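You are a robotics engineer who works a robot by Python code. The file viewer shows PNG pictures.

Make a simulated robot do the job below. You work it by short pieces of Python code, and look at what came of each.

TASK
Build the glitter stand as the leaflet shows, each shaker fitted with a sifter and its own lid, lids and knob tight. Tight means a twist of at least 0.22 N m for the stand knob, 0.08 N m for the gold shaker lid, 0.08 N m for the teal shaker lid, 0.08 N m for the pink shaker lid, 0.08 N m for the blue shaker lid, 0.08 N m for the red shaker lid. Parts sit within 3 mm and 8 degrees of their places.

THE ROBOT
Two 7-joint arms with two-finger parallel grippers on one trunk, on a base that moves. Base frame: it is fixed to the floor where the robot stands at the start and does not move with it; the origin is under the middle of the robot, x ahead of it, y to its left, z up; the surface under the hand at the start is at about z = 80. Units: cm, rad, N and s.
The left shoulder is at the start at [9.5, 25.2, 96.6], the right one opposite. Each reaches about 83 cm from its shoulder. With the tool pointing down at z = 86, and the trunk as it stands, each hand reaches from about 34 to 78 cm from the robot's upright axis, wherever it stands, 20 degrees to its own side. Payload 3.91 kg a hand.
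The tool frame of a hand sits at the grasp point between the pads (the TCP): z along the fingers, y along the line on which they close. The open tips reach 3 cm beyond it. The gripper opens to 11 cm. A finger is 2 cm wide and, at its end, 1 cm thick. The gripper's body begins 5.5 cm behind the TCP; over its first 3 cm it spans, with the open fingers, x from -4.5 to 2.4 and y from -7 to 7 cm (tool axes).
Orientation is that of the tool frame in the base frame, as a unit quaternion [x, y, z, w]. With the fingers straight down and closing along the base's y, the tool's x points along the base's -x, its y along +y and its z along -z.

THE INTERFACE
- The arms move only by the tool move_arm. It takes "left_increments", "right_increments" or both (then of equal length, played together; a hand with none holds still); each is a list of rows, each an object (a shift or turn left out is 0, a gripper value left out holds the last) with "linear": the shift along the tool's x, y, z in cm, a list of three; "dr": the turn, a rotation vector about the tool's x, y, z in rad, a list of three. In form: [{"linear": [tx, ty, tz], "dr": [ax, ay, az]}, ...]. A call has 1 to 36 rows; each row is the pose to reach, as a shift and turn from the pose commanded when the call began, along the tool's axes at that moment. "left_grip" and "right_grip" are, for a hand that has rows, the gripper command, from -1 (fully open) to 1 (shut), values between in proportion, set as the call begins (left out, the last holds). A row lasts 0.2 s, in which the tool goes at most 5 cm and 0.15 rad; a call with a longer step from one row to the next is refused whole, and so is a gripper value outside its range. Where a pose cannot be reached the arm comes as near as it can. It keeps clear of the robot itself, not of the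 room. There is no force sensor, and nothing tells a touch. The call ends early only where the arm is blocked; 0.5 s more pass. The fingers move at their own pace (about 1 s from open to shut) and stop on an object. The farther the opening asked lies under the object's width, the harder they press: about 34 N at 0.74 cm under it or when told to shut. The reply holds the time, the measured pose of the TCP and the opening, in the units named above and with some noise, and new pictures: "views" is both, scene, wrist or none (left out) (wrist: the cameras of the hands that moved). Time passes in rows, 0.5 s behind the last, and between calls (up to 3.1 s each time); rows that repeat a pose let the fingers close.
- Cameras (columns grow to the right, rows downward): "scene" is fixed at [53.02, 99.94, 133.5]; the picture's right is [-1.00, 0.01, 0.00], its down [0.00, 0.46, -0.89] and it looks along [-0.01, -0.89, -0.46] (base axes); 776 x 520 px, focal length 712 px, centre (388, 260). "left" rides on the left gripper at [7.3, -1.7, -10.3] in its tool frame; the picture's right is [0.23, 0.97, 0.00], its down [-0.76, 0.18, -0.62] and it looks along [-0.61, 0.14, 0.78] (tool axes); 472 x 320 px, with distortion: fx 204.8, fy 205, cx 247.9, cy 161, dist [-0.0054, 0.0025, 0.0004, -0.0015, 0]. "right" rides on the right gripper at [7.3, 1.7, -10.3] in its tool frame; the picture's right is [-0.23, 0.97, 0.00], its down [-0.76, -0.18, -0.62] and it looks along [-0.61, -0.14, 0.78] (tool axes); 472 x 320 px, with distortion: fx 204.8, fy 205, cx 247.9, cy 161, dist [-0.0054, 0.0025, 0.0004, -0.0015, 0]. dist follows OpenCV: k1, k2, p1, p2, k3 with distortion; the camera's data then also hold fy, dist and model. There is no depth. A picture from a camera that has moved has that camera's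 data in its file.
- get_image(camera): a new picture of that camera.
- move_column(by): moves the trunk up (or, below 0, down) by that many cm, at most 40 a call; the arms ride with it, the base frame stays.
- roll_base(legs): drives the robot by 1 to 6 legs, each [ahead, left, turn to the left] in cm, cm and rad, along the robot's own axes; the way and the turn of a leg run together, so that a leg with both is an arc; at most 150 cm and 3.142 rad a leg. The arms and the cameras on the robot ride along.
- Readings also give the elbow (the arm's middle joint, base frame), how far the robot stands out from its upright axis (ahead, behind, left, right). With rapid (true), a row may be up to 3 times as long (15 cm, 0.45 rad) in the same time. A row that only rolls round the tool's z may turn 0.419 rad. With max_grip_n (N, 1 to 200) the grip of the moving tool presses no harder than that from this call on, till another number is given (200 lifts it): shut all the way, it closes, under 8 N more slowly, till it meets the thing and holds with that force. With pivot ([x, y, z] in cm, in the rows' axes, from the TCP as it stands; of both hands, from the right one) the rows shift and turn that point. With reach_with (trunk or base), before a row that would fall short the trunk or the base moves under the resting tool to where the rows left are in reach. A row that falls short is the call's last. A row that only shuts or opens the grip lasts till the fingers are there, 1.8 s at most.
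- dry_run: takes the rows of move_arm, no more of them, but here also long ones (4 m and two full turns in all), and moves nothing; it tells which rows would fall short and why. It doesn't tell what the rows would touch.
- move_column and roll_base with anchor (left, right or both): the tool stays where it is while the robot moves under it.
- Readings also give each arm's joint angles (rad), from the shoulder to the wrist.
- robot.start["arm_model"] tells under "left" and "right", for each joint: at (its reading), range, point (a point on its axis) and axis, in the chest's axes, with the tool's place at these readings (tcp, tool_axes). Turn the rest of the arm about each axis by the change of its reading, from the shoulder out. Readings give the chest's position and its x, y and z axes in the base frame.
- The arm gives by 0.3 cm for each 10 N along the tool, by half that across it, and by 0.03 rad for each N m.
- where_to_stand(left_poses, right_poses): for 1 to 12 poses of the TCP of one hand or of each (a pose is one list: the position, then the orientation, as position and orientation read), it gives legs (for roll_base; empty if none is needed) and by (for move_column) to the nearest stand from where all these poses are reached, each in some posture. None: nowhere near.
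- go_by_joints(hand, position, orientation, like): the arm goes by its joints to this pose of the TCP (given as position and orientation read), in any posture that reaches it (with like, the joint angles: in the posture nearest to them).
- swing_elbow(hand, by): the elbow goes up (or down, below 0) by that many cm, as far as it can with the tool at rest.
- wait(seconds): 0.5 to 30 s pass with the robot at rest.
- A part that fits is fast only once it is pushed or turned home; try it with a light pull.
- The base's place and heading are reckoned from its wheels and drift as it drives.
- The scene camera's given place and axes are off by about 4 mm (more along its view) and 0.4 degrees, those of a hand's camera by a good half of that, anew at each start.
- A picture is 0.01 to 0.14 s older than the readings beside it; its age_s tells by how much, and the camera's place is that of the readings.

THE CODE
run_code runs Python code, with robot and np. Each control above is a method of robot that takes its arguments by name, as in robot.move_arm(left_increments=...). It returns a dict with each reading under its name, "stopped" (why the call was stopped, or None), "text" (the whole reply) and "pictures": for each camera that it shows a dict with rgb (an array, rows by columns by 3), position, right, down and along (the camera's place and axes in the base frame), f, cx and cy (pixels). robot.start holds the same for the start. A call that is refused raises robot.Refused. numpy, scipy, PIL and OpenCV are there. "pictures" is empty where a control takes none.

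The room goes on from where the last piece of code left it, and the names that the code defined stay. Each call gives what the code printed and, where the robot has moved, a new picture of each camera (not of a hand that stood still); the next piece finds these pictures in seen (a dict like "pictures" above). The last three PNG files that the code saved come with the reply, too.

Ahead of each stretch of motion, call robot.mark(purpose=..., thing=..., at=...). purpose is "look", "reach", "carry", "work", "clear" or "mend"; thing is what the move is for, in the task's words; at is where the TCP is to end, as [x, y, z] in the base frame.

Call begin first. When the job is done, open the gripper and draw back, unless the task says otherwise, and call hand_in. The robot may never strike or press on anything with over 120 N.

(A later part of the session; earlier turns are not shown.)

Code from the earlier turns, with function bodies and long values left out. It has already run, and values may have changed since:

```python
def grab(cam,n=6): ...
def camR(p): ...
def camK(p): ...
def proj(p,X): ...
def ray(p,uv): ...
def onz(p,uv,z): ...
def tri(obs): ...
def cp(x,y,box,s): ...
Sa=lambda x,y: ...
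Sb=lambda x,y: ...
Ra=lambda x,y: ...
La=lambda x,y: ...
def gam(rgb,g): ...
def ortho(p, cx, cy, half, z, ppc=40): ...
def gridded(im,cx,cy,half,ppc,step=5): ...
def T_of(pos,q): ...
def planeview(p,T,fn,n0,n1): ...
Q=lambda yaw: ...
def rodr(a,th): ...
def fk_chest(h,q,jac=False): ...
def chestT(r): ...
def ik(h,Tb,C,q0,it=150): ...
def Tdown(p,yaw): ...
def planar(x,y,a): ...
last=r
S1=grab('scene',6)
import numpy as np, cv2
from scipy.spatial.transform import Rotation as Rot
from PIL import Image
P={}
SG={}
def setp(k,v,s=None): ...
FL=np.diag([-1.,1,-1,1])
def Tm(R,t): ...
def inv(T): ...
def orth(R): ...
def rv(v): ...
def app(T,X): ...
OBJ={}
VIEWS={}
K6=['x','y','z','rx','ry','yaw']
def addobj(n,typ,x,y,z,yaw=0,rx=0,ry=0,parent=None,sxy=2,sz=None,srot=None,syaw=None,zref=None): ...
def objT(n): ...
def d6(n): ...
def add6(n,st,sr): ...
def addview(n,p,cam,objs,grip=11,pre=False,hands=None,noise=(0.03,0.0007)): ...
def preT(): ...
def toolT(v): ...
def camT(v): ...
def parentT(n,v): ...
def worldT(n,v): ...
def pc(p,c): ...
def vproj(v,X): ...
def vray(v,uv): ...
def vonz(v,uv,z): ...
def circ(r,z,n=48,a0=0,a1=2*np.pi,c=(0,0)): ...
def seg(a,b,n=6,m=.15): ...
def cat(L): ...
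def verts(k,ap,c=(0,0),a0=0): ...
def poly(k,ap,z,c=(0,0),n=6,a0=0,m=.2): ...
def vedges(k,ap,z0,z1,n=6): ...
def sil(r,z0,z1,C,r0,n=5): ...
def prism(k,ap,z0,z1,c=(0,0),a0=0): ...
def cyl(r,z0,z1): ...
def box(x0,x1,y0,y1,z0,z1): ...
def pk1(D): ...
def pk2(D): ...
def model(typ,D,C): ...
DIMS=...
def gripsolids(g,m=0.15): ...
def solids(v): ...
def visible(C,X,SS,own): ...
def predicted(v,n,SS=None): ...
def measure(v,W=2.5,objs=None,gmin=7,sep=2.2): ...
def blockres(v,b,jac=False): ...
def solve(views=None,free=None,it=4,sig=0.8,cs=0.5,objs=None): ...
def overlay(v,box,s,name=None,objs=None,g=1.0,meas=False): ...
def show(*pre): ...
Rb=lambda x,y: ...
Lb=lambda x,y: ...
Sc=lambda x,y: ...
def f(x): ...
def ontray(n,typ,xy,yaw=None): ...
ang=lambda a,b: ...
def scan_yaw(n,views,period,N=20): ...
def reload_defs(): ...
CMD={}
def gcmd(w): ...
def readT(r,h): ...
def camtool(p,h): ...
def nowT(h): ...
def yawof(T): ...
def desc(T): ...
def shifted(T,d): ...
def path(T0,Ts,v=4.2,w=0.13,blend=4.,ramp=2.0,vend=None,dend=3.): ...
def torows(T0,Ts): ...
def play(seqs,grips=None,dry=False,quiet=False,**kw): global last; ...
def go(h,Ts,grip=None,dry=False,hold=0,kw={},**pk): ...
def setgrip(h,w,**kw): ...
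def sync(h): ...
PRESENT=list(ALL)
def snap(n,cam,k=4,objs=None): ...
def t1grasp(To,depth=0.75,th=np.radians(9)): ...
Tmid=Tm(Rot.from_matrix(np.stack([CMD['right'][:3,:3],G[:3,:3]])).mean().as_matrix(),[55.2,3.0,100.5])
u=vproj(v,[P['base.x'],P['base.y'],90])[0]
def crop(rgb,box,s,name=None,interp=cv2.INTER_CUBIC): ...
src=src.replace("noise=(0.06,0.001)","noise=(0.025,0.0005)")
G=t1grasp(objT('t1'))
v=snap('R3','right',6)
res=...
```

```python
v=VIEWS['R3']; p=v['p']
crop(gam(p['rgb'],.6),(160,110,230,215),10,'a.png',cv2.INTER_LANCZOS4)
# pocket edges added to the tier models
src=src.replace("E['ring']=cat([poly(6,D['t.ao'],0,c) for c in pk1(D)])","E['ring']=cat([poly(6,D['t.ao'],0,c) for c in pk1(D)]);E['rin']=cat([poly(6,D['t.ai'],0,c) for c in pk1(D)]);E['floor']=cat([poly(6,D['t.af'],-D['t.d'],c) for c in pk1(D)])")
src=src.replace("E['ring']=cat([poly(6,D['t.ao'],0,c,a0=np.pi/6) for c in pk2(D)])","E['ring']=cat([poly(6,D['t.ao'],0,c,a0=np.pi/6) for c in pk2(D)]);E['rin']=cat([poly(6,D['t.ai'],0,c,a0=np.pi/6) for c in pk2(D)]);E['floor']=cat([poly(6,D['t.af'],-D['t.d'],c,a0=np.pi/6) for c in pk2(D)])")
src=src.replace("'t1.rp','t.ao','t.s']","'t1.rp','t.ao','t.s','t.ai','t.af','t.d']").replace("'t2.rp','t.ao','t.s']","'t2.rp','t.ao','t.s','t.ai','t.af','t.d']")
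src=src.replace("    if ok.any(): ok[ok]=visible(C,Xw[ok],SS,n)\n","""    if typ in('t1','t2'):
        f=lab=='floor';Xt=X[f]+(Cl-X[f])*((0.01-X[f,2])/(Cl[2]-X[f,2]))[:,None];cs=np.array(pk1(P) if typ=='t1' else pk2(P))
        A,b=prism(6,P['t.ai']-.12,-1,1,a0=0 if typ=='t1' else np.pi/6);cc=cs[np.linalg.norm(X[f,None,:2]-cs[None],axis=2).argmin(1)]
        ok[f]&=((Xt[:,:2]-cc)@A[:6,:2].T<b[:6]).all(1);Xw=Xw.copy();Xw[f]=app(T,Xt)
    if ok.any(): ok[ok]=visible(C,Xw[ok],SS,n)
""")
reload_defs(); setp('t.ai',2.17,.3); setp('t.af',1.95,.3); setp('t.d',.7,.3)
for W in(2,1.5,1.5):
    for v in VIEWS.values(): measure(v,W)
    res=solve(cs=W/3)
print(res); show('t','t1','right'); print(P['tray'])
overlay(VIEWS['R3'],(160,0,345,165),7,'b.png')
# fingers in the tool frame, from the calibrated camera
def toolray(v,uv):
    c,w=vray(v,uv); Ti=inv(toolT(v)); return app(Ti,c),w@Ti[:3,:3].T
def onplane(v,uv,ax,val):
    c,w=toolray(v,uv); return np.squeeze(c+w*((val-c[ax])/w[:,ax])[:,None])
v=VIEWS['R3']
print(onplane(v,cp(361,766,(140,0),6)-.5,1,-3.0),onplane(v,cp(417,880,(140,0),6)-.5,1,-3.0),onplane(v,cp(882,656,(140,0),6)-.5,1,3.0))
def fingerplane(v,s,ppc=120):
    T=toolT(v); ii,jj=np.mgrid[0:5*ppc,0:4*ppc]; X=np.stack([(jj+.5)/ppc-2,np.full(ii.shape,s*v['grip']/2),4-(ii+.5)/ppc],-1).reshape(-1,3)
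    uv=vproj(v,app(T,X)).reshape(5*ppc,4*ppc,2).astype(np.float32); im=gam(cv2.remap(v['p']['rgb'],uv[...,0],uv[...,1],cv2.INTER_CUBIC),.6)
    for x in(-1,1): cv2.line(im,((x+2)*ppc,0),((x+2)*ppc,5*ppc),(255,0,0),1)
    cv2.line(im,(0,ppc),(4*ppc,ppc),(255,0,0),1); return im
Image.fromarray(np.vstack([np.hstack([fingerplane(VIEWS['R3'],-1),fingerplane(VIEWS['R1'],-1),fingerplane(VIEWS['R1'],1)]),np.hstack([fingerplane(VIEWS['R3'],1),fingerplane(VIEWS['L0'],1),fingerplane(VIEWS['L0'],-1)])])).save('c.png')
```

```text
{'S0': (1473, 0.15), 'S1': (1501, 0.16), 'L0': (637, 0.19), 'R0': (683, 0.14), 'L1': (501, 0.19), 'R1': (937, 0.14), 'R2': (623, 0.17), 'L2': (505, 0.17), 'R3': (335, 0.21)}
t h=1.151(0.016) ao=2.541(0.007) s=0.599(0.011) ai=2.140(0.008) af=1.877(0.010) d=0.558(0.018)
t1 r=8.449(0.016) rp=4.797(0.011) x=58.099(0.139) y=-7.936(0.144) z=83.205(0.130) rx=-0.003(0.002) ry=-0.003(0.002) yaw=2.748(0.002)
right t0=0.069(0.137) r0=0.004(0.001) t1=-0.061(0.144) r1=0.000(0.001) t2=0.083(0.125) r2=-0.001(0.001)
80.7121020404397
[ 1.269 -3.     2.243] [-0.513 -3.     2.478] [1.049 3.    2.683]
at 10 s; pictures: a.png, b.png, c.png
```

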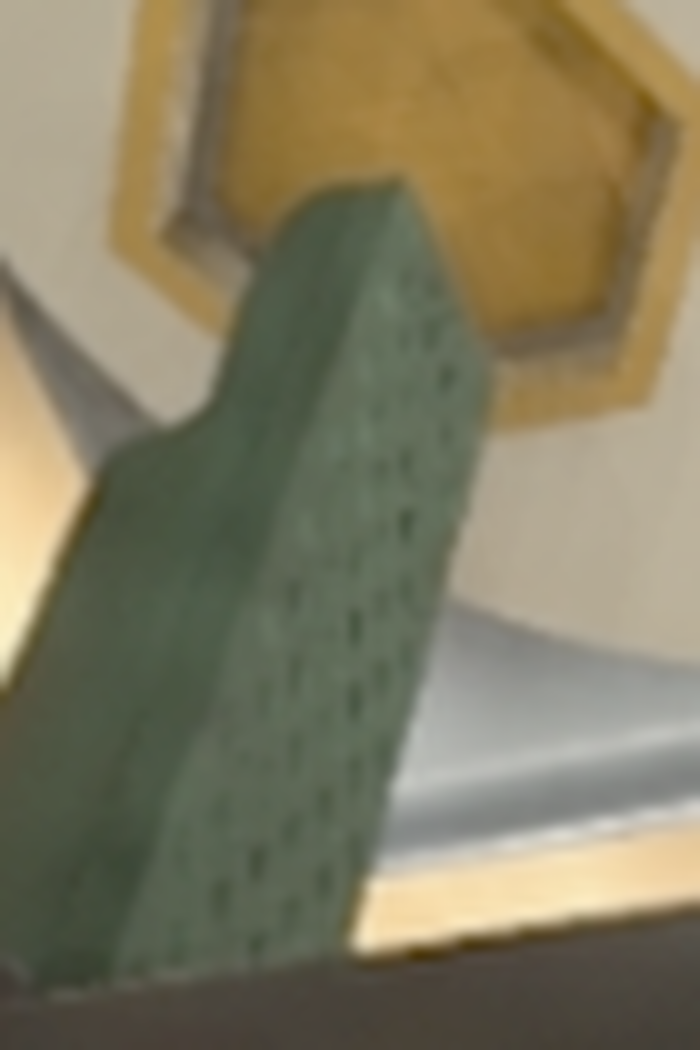

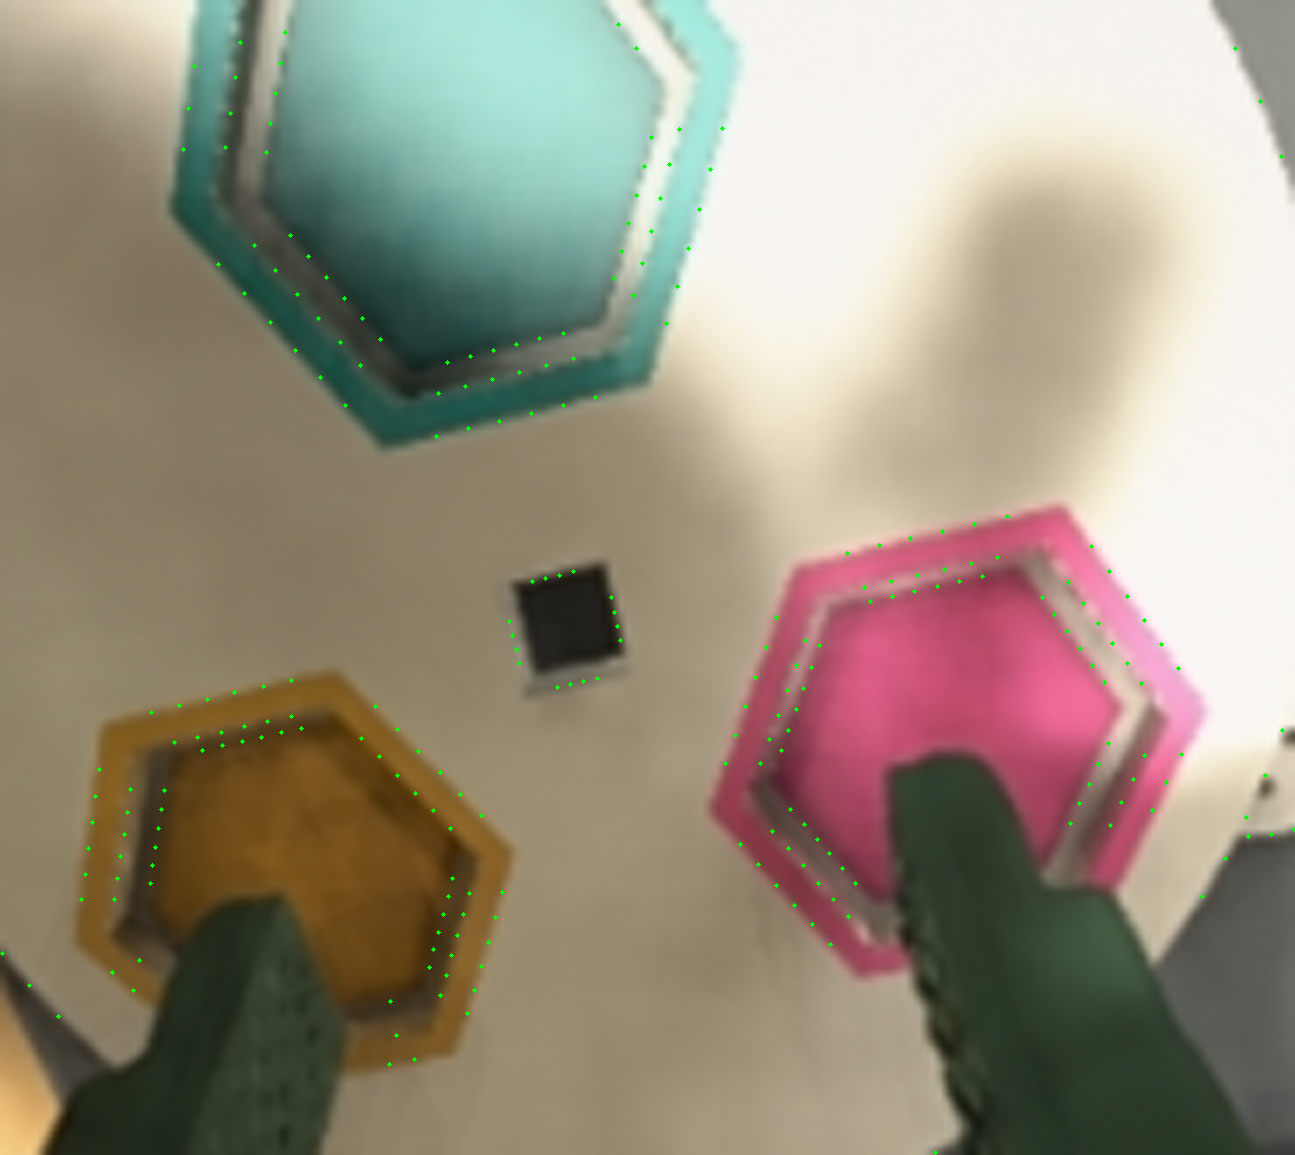

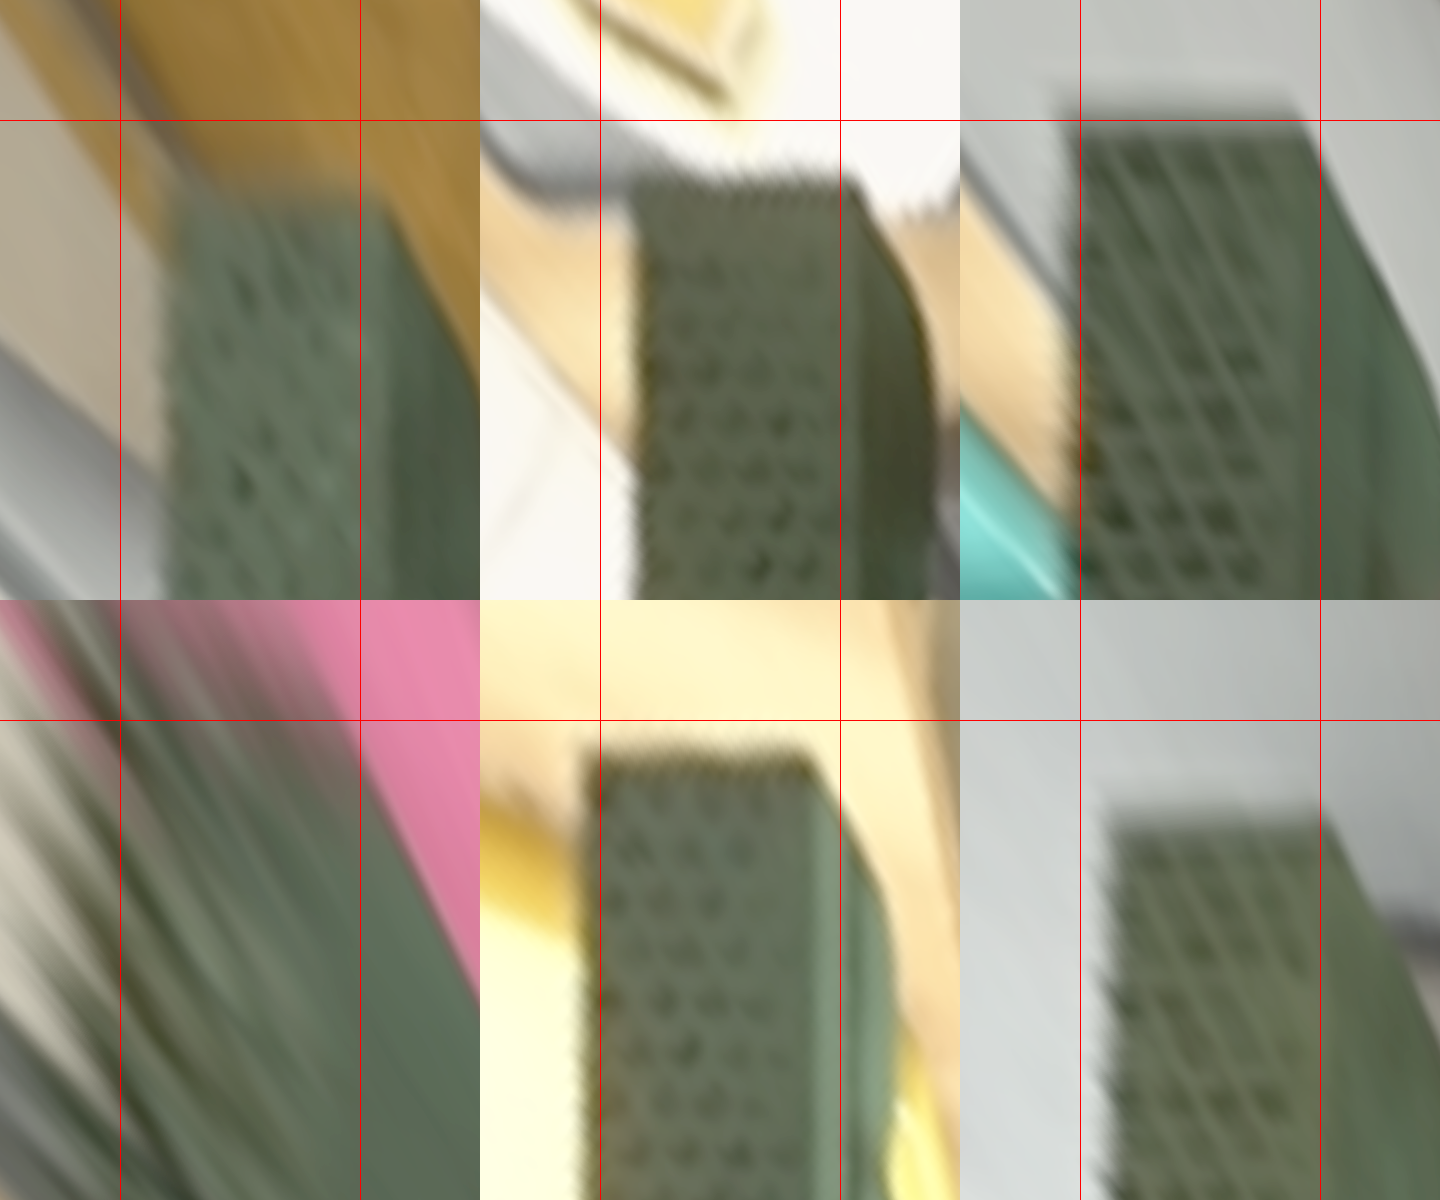

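```python
src=src.replace("    elif typ=='bat':","""    elif typ.startswith('fing'):
        _,h,g=typ.split(':');g=float(g)/2;w=D['f.w'];t=-D['f.t'];o=np.array([D['f'+h+'.x'],D['f'+h+'.y'],D['f'+h+'.z']])
        for s in(1,-1):
            y=s*(g+D['f.o'])
            if abs(y-C[1])>2.5:
                E['far%d'%s]=seg([w,y,2.5]+o,[w,y,t+.3]+o,16,0);E['tip%d'%s]=seg([-w,y,t]+o,[w,y,t]+o,10,.15);E['near%d'%s]=seg([-w,y,2.5]+o,[-w,y,t+.3]+o,10,0)
    elif typ=='bat':""")
src=src.replace("    if ok.any(): ok[ok]=visible(C,Xw[ok],SS,n)\n","    if ok.any() and not typ.startswith('fing'): ok[ok]=visible(C,Xw[ok],SS,n)\n")
src=src.replace("DIMS={'base'","DIMS=globals().get('DIMS',{});DIMS|={'base'")
reload_defs()
setp('f.w',.93,.2); setp('f.t',2.8,.3); setp('f.o',0,.03)
for h in('left','right'):
    for k in 'xyz': setp('f'+h+'.'+k,0,0.1)
def addfing(vn,g=None):
    v=VIEWS[vn]; h=v['cam']; g=g or v['grip']; typ='fing:%s:%.2f'%(h,g); DIMS[typ]=['f.w','f.t','f.o']+['f'+h+'.'+k for k in 'xyz']
    if typ not in OBJ: addobj(typ,typ,0,0,0,parent=h,sxy=None)
    if typ not in v['objs']: v['objs'].append(typ)
    return typ
for vn,g in(('R0',11.02),('R1',11.02),('R2',6.02),('R3',6.02),('L0',10.99),('L1',10.99)): addfing(vn,g)
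for W in(3,2,1.5):
    for v in VIEWS.values(): measure(v,W,gmin=5)
    res=solve(cs=W/3)
print(res); show('f','fright','fleft','right','left','t1'); print(P['tray'])
ims=[overlay(VIEWS[a],b,7,None,[o for o in VIEWS[a]['objs'] if o.startswith('fing')],g=.6) for a,b in(('R3',(160,115,220,215)),('R1',(120,115,180,215)),('R1',(315,90,385,190)))]
Image.fromarray(np.hstack(ims)).save('a.png')
```

```text
{'S0': (1480, 0.15), 'S1': (1505, 0.15), 'L0': (719, 0.18), 'R0': (773, 0.13), 'L1': (567, 0.17), 'R1': (1046, 0.13), 'R2': (662, 0.16), 'L2': (501, 0.17), 'R3': (352, 0.2)}
f w=0.966(0.008) t=2.749(0.138) o=0.038(0.019)
fright x=-0.022(0.071) y=-0.028(0.070) z=-0.069(0.074)
fleft x=0.038(0.070) y=-0.018(0.071) z=0.075(0.075)
right t0=0.167(0.071) r0=0.004(0.001) t1=-0.054(0.097) r1=0.001(0.001) t2=0.060(0.102) r2=-0.003(0.001)
left t0=-0.022(0.073) r0=-0.003(0.001) t1=0.027(0.099) r1=-0.006(0.001) t2=0.059(0.107) r2=-0.000(0.001)
t1 r=8.450(0.015) rp=4.803(0.011) x=58.166(0.076) y=-7.850(0.078) z=83.225(0.119) rx=-0.003(0.002) ry=-0.003(0.002) yaw=2.750(0.002)
80.73244649349688
at 10 s; pictures: a.png
```

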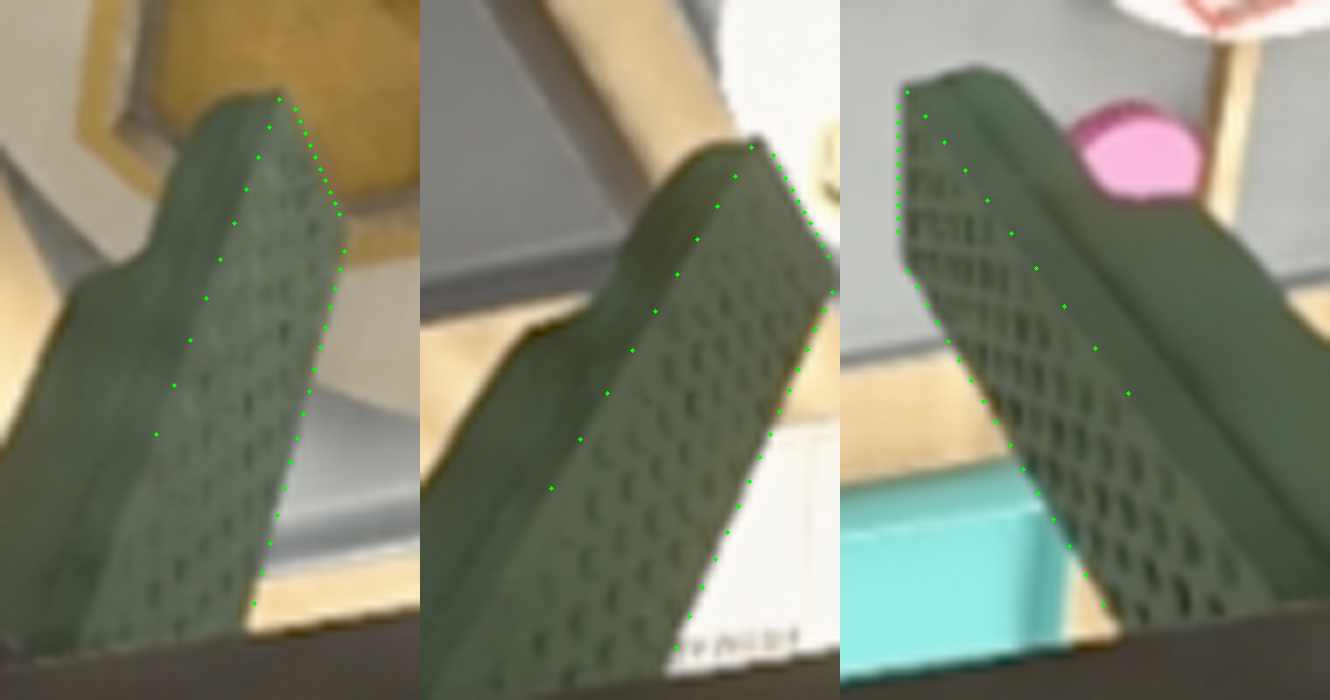

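```python
def aim(h,Td,now=None):
    N=nowT(h) if now is None else now
    return Tm(CMD[h][:3,:3]@N[:3,:3].T@Td[:3,:3],Td[:3,3]+CMD[h][:3,3]-N[:3,3])
def t1grasp(To,depth=0.6,th=np.radians(7),tipz=2.82):
    xt=np.array([np.cos(th),0,np.sin(th)]); zt=np.array([np.sin(th),0,-np.cos(th)])
    tip=np.array([-P['t1.rp']/2+0.04,0,-depth+np.sin(th)])
    return To@Tm(np.c_[xt,np.cross(zt,xt),zt],tip-tipz*zt)
G=t1grasp(objT('t1')); print(desc(G))
A=aim('right',G,toolT(VIEWS['R3']))
go('right',[shifted(A,[0,0,1.5]),A],v=1.2,blend=.7)
v=snap('R4','right',4); addfing('R4')
for W in(3,1.5): measure(v,W); res=solve(cs=W/3)
show('vR4','t1'); print(desc(inv(objT('t1'))@toolT(v))); print(desc(inv(objT('t1'))@G))
crop(v['p']['rgb'],(120,0,380,220),5,'b.png');
```

```text
p=[60.659 -8.877 85.555] yaw=-0.392 tilt=[0.044 0.11 ]
t=10.9 right p=[60.661 -8.73  85.428] yaw=-0.390 tilt=[0.046 0.109] off [-0.042  0.02  -0.025] [0.004 0.    0.005] grip 6.02 q [2.086, 0.504, -1.806, 1.281, -1.408, 1.435, -2.354]
vR4 t0=-0.017(0.017) r0=0.000(0.000) t1=-0.051(0.016) r1=0.000(0.000) t2=-0.055(0.018) r2=-0.000(0.000)
t1 r=8.446(0.013) rp=4.807(0.009) x=58.167(0.073) y=-7.847(0.074) z=83.197(0.118) rx=-0.003(0.002) ry=-0.003(0.002) yaw=2.749(0.001)
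p=[-2.675 -0.086  2.273] yaw=-3.138 tilt=[-0.002 -0.122]
p=[-2.706 -0.001  2.347] yaw=-3.141 tilt=[ 0.    -0.122]
at 11 s; pictures: scene, right, b.png
```

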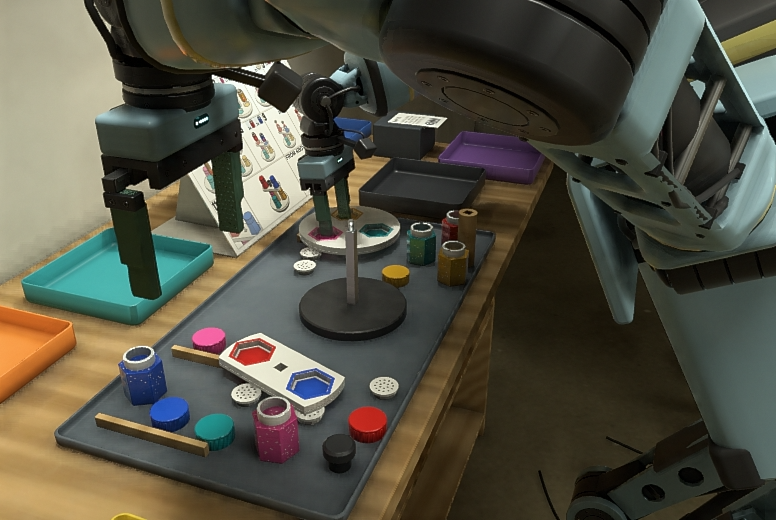

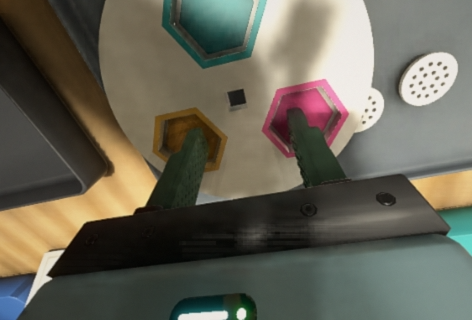

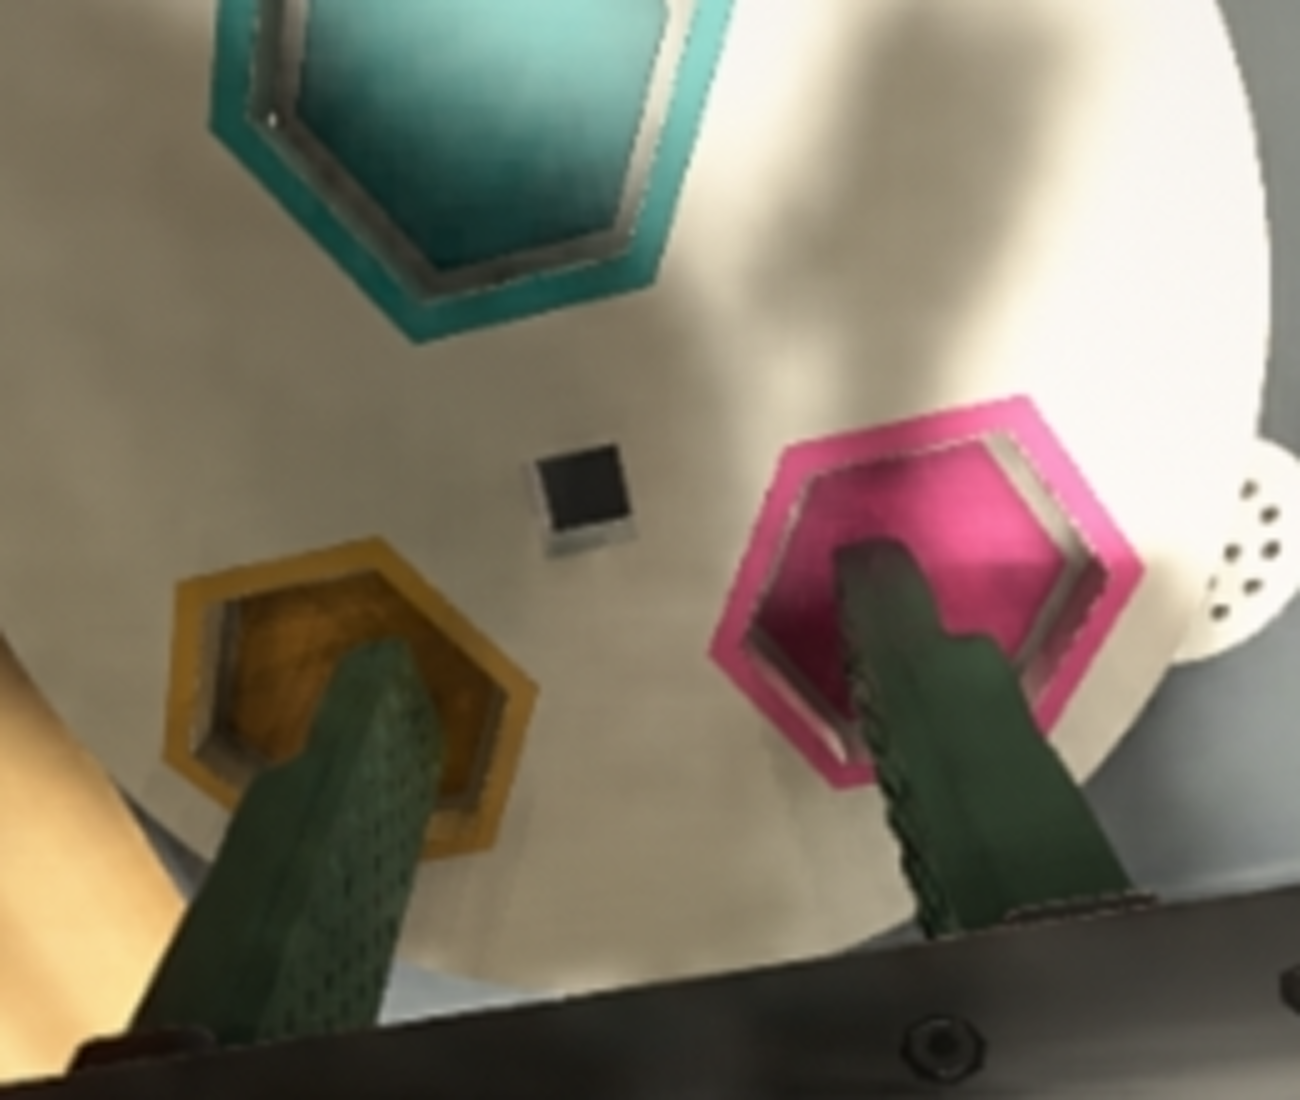

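```python
src=src.replace("noise=(0.025,0.0005)","noise=(0.045,0.0008)"); reload_defs()
for k in SG:
    if k[0]=='v' and k.split('.')[0][1:] in VIEWS: SG[k]=0.045 if '.t' in k else 0.0008
solve(); show('vR3','vR4','t1','right','fright')
setgrip('right',0)
def take(n,h,newn,typ=None,now=None,free6=True):
    """the object n becomes newn, carried by hand h"""
    To=inv((nowT(h) if now is None else now)@FL)@objT(n); zt=To[:3,2]; ax=np.cross([0,0,1],zt); a=np.arcsin(np.linalg.norm(ax)); tv=ax/max(np.linalg.norm(ax),1e-9)*a
    Rz=rv(tv).T@To[:3,:3]; typ=typ or OBJ[n]['typ']; rnd=typ in('lid','sif','knob')
    addobj(newn,typ,*To[:3,3],np.arctan2(Rz[1,0],Rz[0,0]),tv[0],tv[1],parent=h,sxy=.3,sz=.15,srot=.04,syaw=None if rnd else .1)
    if n in PRESENT: PRESENT.remove(n)
    PRESENT.append(newn)
def fitonly(views,names,Ws=(4,2.5,1.5),also=(),**kw):
    vs=['v'+a for a in views]
    for W in Ws:
        for a in views: measure(VIEWS[a],W,**kw)
        res=solve(views,free=lambda k:k.split('.')[0] in list(names)+vs and k.split('.')[1] in K6+['t0','t1','t2','r0','r1','r2'] or k in also,cs=W/3)
    return res
take('t1','right','t1h'); show('t1h')
robot.mark(purpose='carry',thing='lower tier',at=[59.4,14.3,85.6])
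go('right',[shifted(CMD['right'],[0,0,2.5])],v=1.2)
v=snap('R5','right',4); print(fitonly(['R5'],['t1h'])); show('t1h'); print(desc(worldT('t1h',v)@FL))
overlay(v,(100,0,400,220),4,'a.png'); crop(grab('scene',3)['rgb'],(280,150,420,290),8,'b.png');
```

```text
vR3 t0=0.020(0.028) r0=-0.000(0.001) t1=0.069(0.026) r1=-0.000(0.001) t2=0.030(0.027) r2=0.000(0.001)
vR4 t0=-0.017(0.028) r0=0.000(0.001) t1=-0.049(0.027) r1=0.000(0.001) t2=-0.066(0.029) r2=-0.001(0.001)
t1 r=8.444(0.016) rp=4.807(0.010) x=58.160(0.078) y=-7.836(0.082) z=83.212(0.126) rx=-0.003(0.002) ry=-0.003(0.002) yaw=2.749(0.002)
right t0=0.136(0.073) r0=0.004(0.001) t1=-0.022(0.097) r1=0.002(0.001) t2=0.056(0.106) r2=-0.003(0.001)
fright x=-0.007(0.073) y=-0.051(0.072) z=-0.072(0.075)
t=11.9 right p=[60.67  -8.723 85.523] yaw=-0.394 tilt=[0.046 0.106] off [-0.033  0.027  0.071] [ 0.003 -0.002  0.   ] grip 4.47 q [2.086, 0.506, -1.806, 1.283, -1.41, 1.433, -2.347]
t1h x=-2.374(0.000) y=-0.149(0.000) z=-2.602(0.000) rx=-0.003(0.000) ry=-0.120(0.000) yaw=-3.140(0.000)
t=13.2 right p=[60.676 -8.86  87.997] yaw=-0.395 tilt=[0.044 0.104] off [-0.026 -0.11   0.044] [ 0.002 -0.004 -0.   ] grip 4.47 q [2.121, 0.517, -1.789, 1.302, -1.395, 1.471, -2.339]
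{'R5': (270, 0.24)}
t1h x=-2.329(0.007) y=-0.046(0.007) z=-2.576(0.011) rx=-0.001(0.002) ry=-0.119(0.004) yaw=-3.147(0.001)
p=[58.231 -7.858 85.712] yaw=2.741 tilt=[-0.002 -0.004]
at 13 s; pictures: scene, right, a.png, b.png
```

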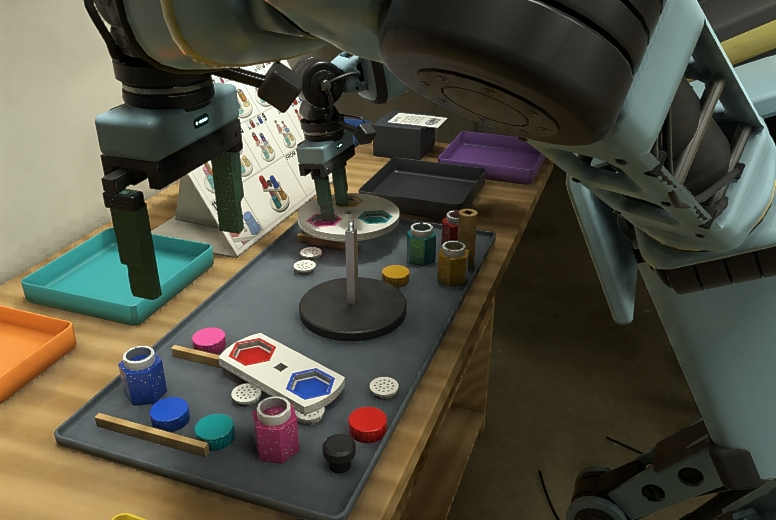

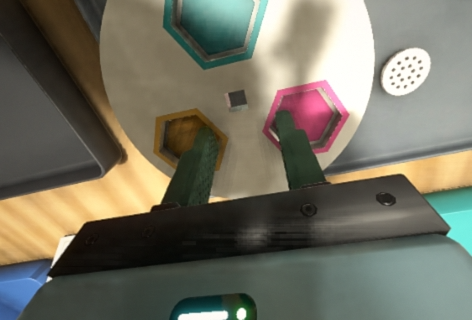

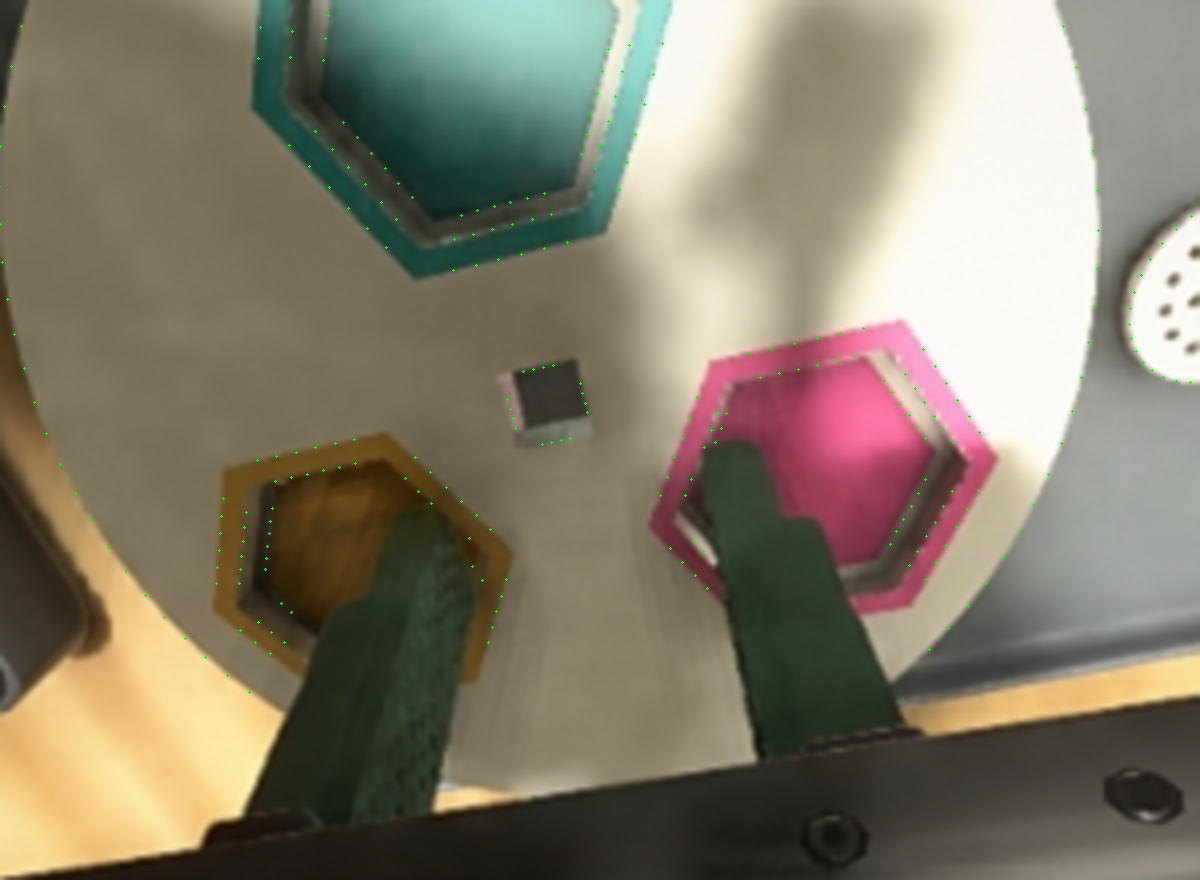

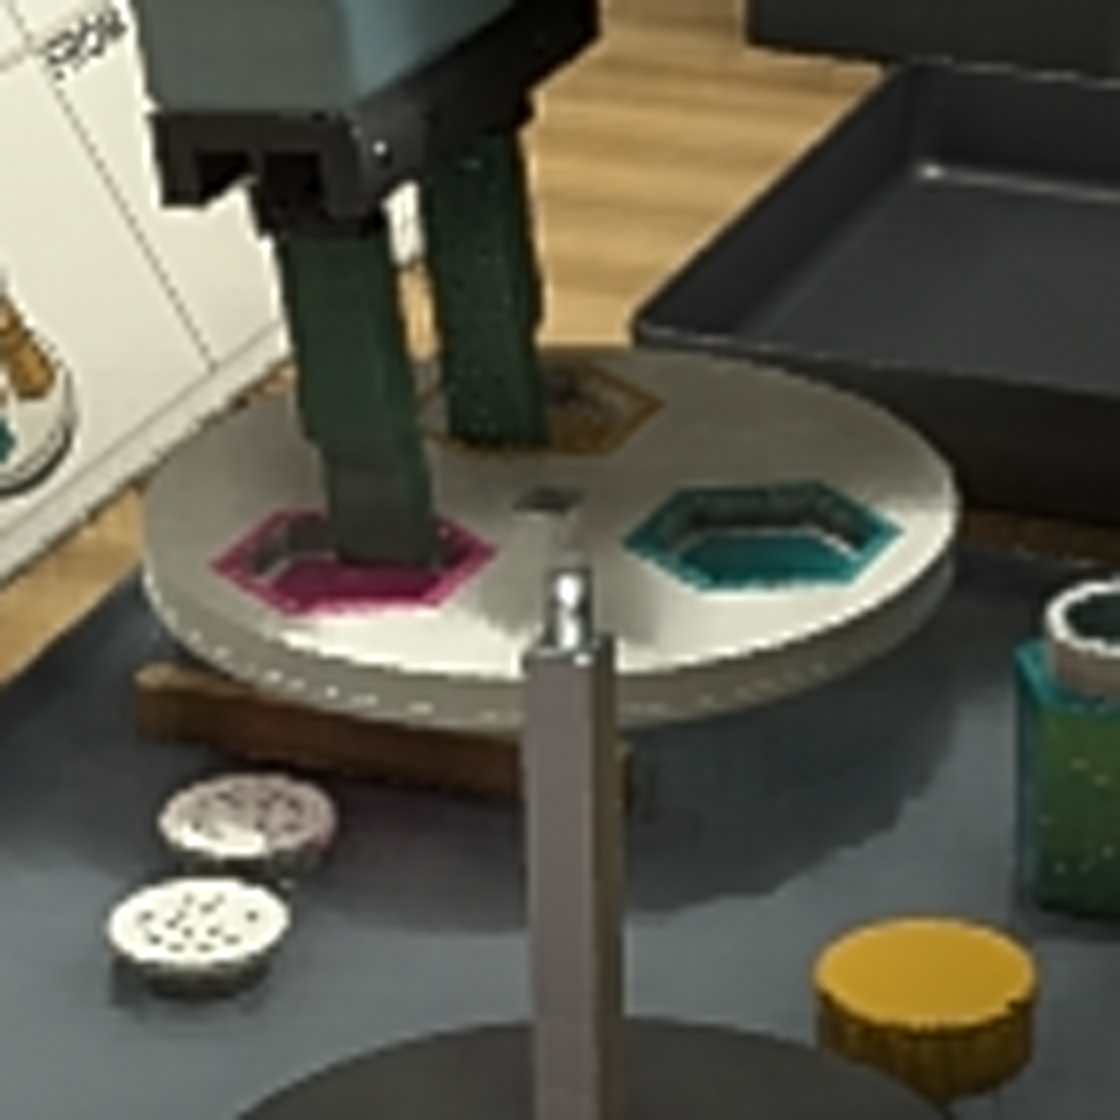

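```python
def tool_for(n,To): return To@inv(objT(n))@FL
def upright(x,y,z,yaw): return Tm(rv([0,0,yaw]),[x,y,z])
show('base','b'); tray=P['tray']
Tg=upright(P['base.x'],P['base.y'],tray+P['b.hs']+P['t.h']+0.5,P['base.yaw']+np.pi/2)
A=aim('right',tool_for('t1h',Tg)); C_=CMD['right']
W1=C_.copy(); W1[:3,3]=[C_[0,3],C_[1,3]+1,A[2,3]+1.2]
go('right',[W1,shifted(A,[0,0,1.2]),A],v=2.8,blend=[6,1.0],vend=0.8,dend=1)
v=snap('R6','right',4); s=snap('S6','scene',4); print(fitonly(['R6'],['t1h'])); show('t1h'); print(desc(worldT('t1h',v)@FL),desc(Tg@FL))
overlay(v,(180,50,300,150),9,'a.png'); overlay(s,(280,130,420,290),7,'b.png');
```

```text
base x=56.906(0.071) y=15.356(0.070) yaw=1.193(0.015)
b h=1.325(0.017) r=7.485(0.013) s=0.591(0.007) hp=12.578(0.037) rs=0.354(0.017) hs=13.904(0.035)
t=16.9 right p=[59.381 14.388 98.578] yaw=-0.370 tilt=[0.044 0.114] off [-0.005 -0.168  0.074] [0.002 0.    0.002] grip 4.47 q [2.33, 0.14, -1.71, 1.412, -1.194, 1.548, -1.883]
{'R6': (768, 0.19)}
t1h x=-2.320(0.007) y=-0.048(0.007) z=-2.660(0.012) rx=-0.000(0.002) ry=-0.089(0.004) yaw=-3.144(0.001)
p=[56.913 15.38  96.206] yaw=2.769 tilt=[0.012 0.031] p=[56.906 15.356 96.266] yaw=2.764 tilt=[-0.  0.]
at 17 s; pictures: scene, right, a.png, b.png
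```

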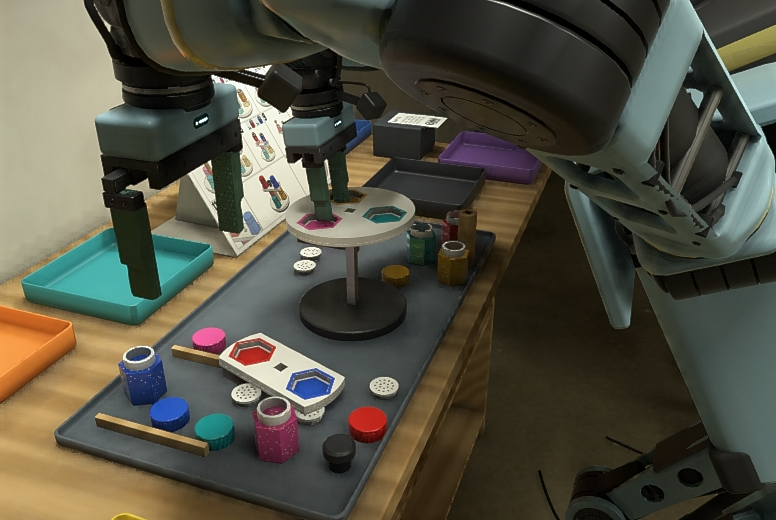

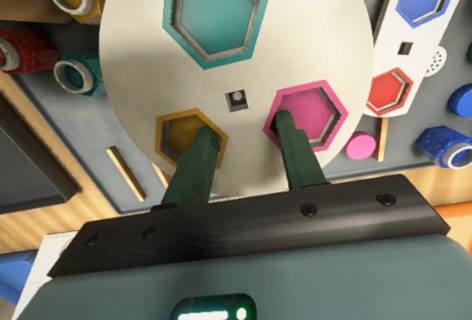

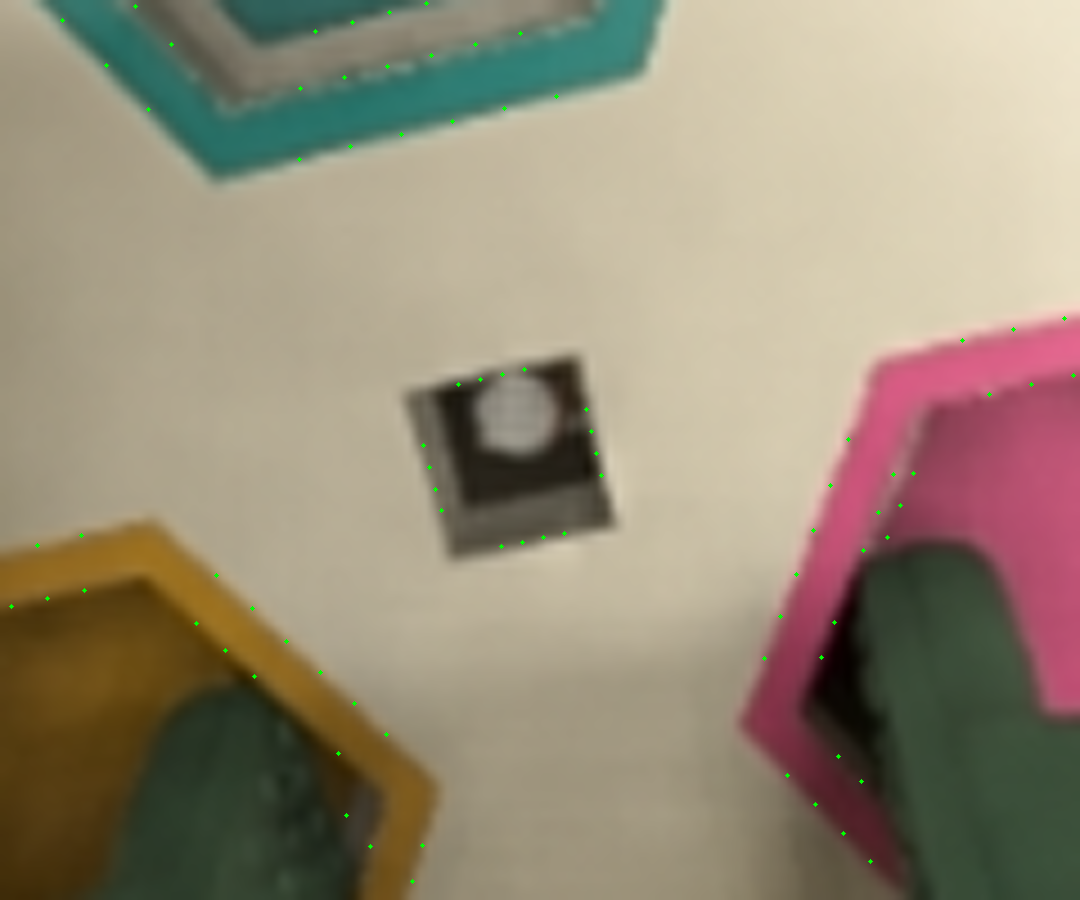

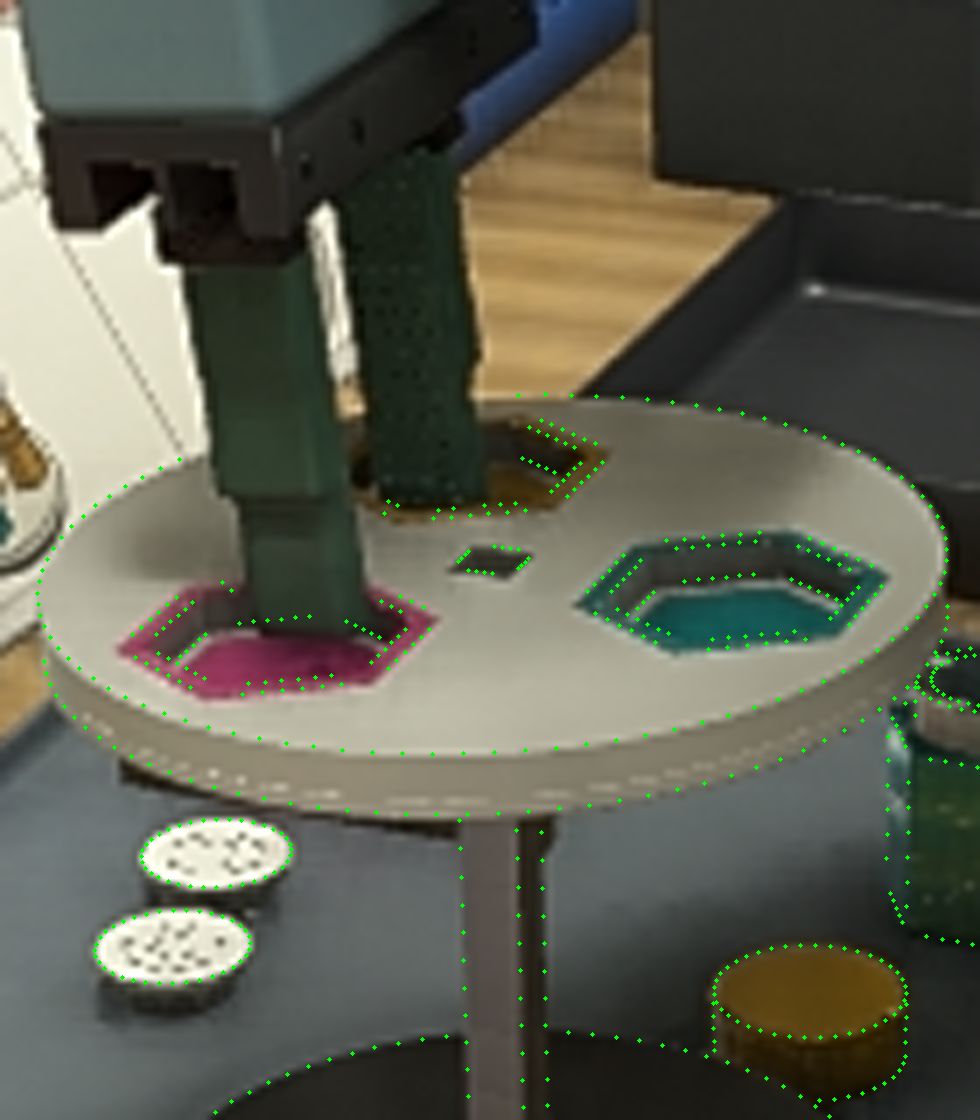

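```python
v=VIEWS['R6']
def blob(v,uv,r=7,thr=None):
    x0,y0=int(uv[0])-r,int(uv[1])-r; g=v['img'][y0:y0+2*r+1,x0:x0+2*r+1].mean(2); G_=cv2.resize(g,None,fx=8,fy=8,interpolation=cv2.INTER_CUBIC)
    c=G_[8*r+4,8*r+4]; m=(G_>(thr or c*0.62)).astype(np.uint8); m=cv2.morphologyEx(m,cv2.MORPH_OPEN,cv2.getStructuringElement(cv2.MORPH_ELLIPSE,(25,25)))
    n,lab=cv2.connectedComponents(m); ii,jj=np.where(lab==lab[8*r+4,8*r+4]); return np.array([x0+(jj.mean()+.5)/8-.5,y0+(ii.mean()+.5)/8-.5]),np.sqrt(len(ii)/np.pi)/8
u=cp(516,415,(180,50),9)-.5; print(u,vonz(v,u,tray+P['b.hs']),worldT('t1h',v)[:3,3]); show('vR6')
cs=np.array([cp(*a,(180,50),9)-.5 for a in((403,394),(580,355),(617,525),(449,561))]); Xc=vonz(v,cs,96.2); print(Xc,Xc.mean(0),np.linalg.norm(Xc-np.roll(Xc,1,0),axis=1))
print(desc(toolT(v)),desc(CMD['right']))
```

```text
[236.833  95.611] [56.919 15.264 94.612] [56.913 15.38  96.206]
vR6 t0=0.030(0.013) r0=-0.000(0.001) t1=0.080(0.018) r1=0.000(0.001) t2=0.019(0.009) r2=0.001(0.000)
[[56.096 15.003 96.2  ]
 [56.575 16.207 96.2  ]
 [57.725 15.745 96.2  ]
 [57.257 14.546 96.2  ]] [56.913 15.375 96.2  ] [1.247 1.297 1.239 1.288]
p=[59.38  14.474 98.563] yaw=-0.370 tilt=[0.044 0.114] p=[59.386 14.555 98.504] yaw=-0.372 tilt=[0.042 0.114]
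at 17 s; pictures: none, as the robot has not moved
```

```python
Tg=upright(56.919,15.265,tray+P['b.hp']+P['t.h']+0.15,P['base.yaw']+np.pi/2)
A=aim('right',tool_for('t1h',Tg),toolT(VIEWS['R6']))
go('right',[shifted(A,[0,0,1.35]),A],v=0.7,blend=.3)
v=snap('R7','right',4); print(fitonly(['R7'],['t1h'])); show('t1h','vR7'); print(desc(worldT('t1h',v)@FL),desc(Tg@FL))
crop(v['p']['rgb'],(217,80,257,120),25,'a.png');
```

```text
t=18.1 right p=[59.382 14.442 96.955] yaw=-0.377 tilt=[0.035 0.09 ] off [ 0.068 -0.014 -0.02 ] [ 0.004  0.008 -0.   ] grip 4.47 q [2.314, 0.147, -1.728, 1.445, -1.236, 1.508, -1.855]
{'R7': (750, 0.2)}
t1h x=-2.320(0.007) y=-0.048(0.007) z=-2.662(0.012) rx=-0.000(0.002) ry=-0.089(0.004) yaw=-3.144(0.001)
vR7 t0=-0.020(0.011) r0=-0.001(0.001) t1=0.001(0.015) r1=-0.000(0.001) t2=-0.042(0.010) r2=0.002(0.000)
p=[57.002 15.339 94.569] yaw=2.760 tilt=[0.002 0.007] p=[56.919 15.265 94.59 ] yaw=2.764 tilt=[-0.  0.]
at 18 s; pictures: scene, right, a.png
```

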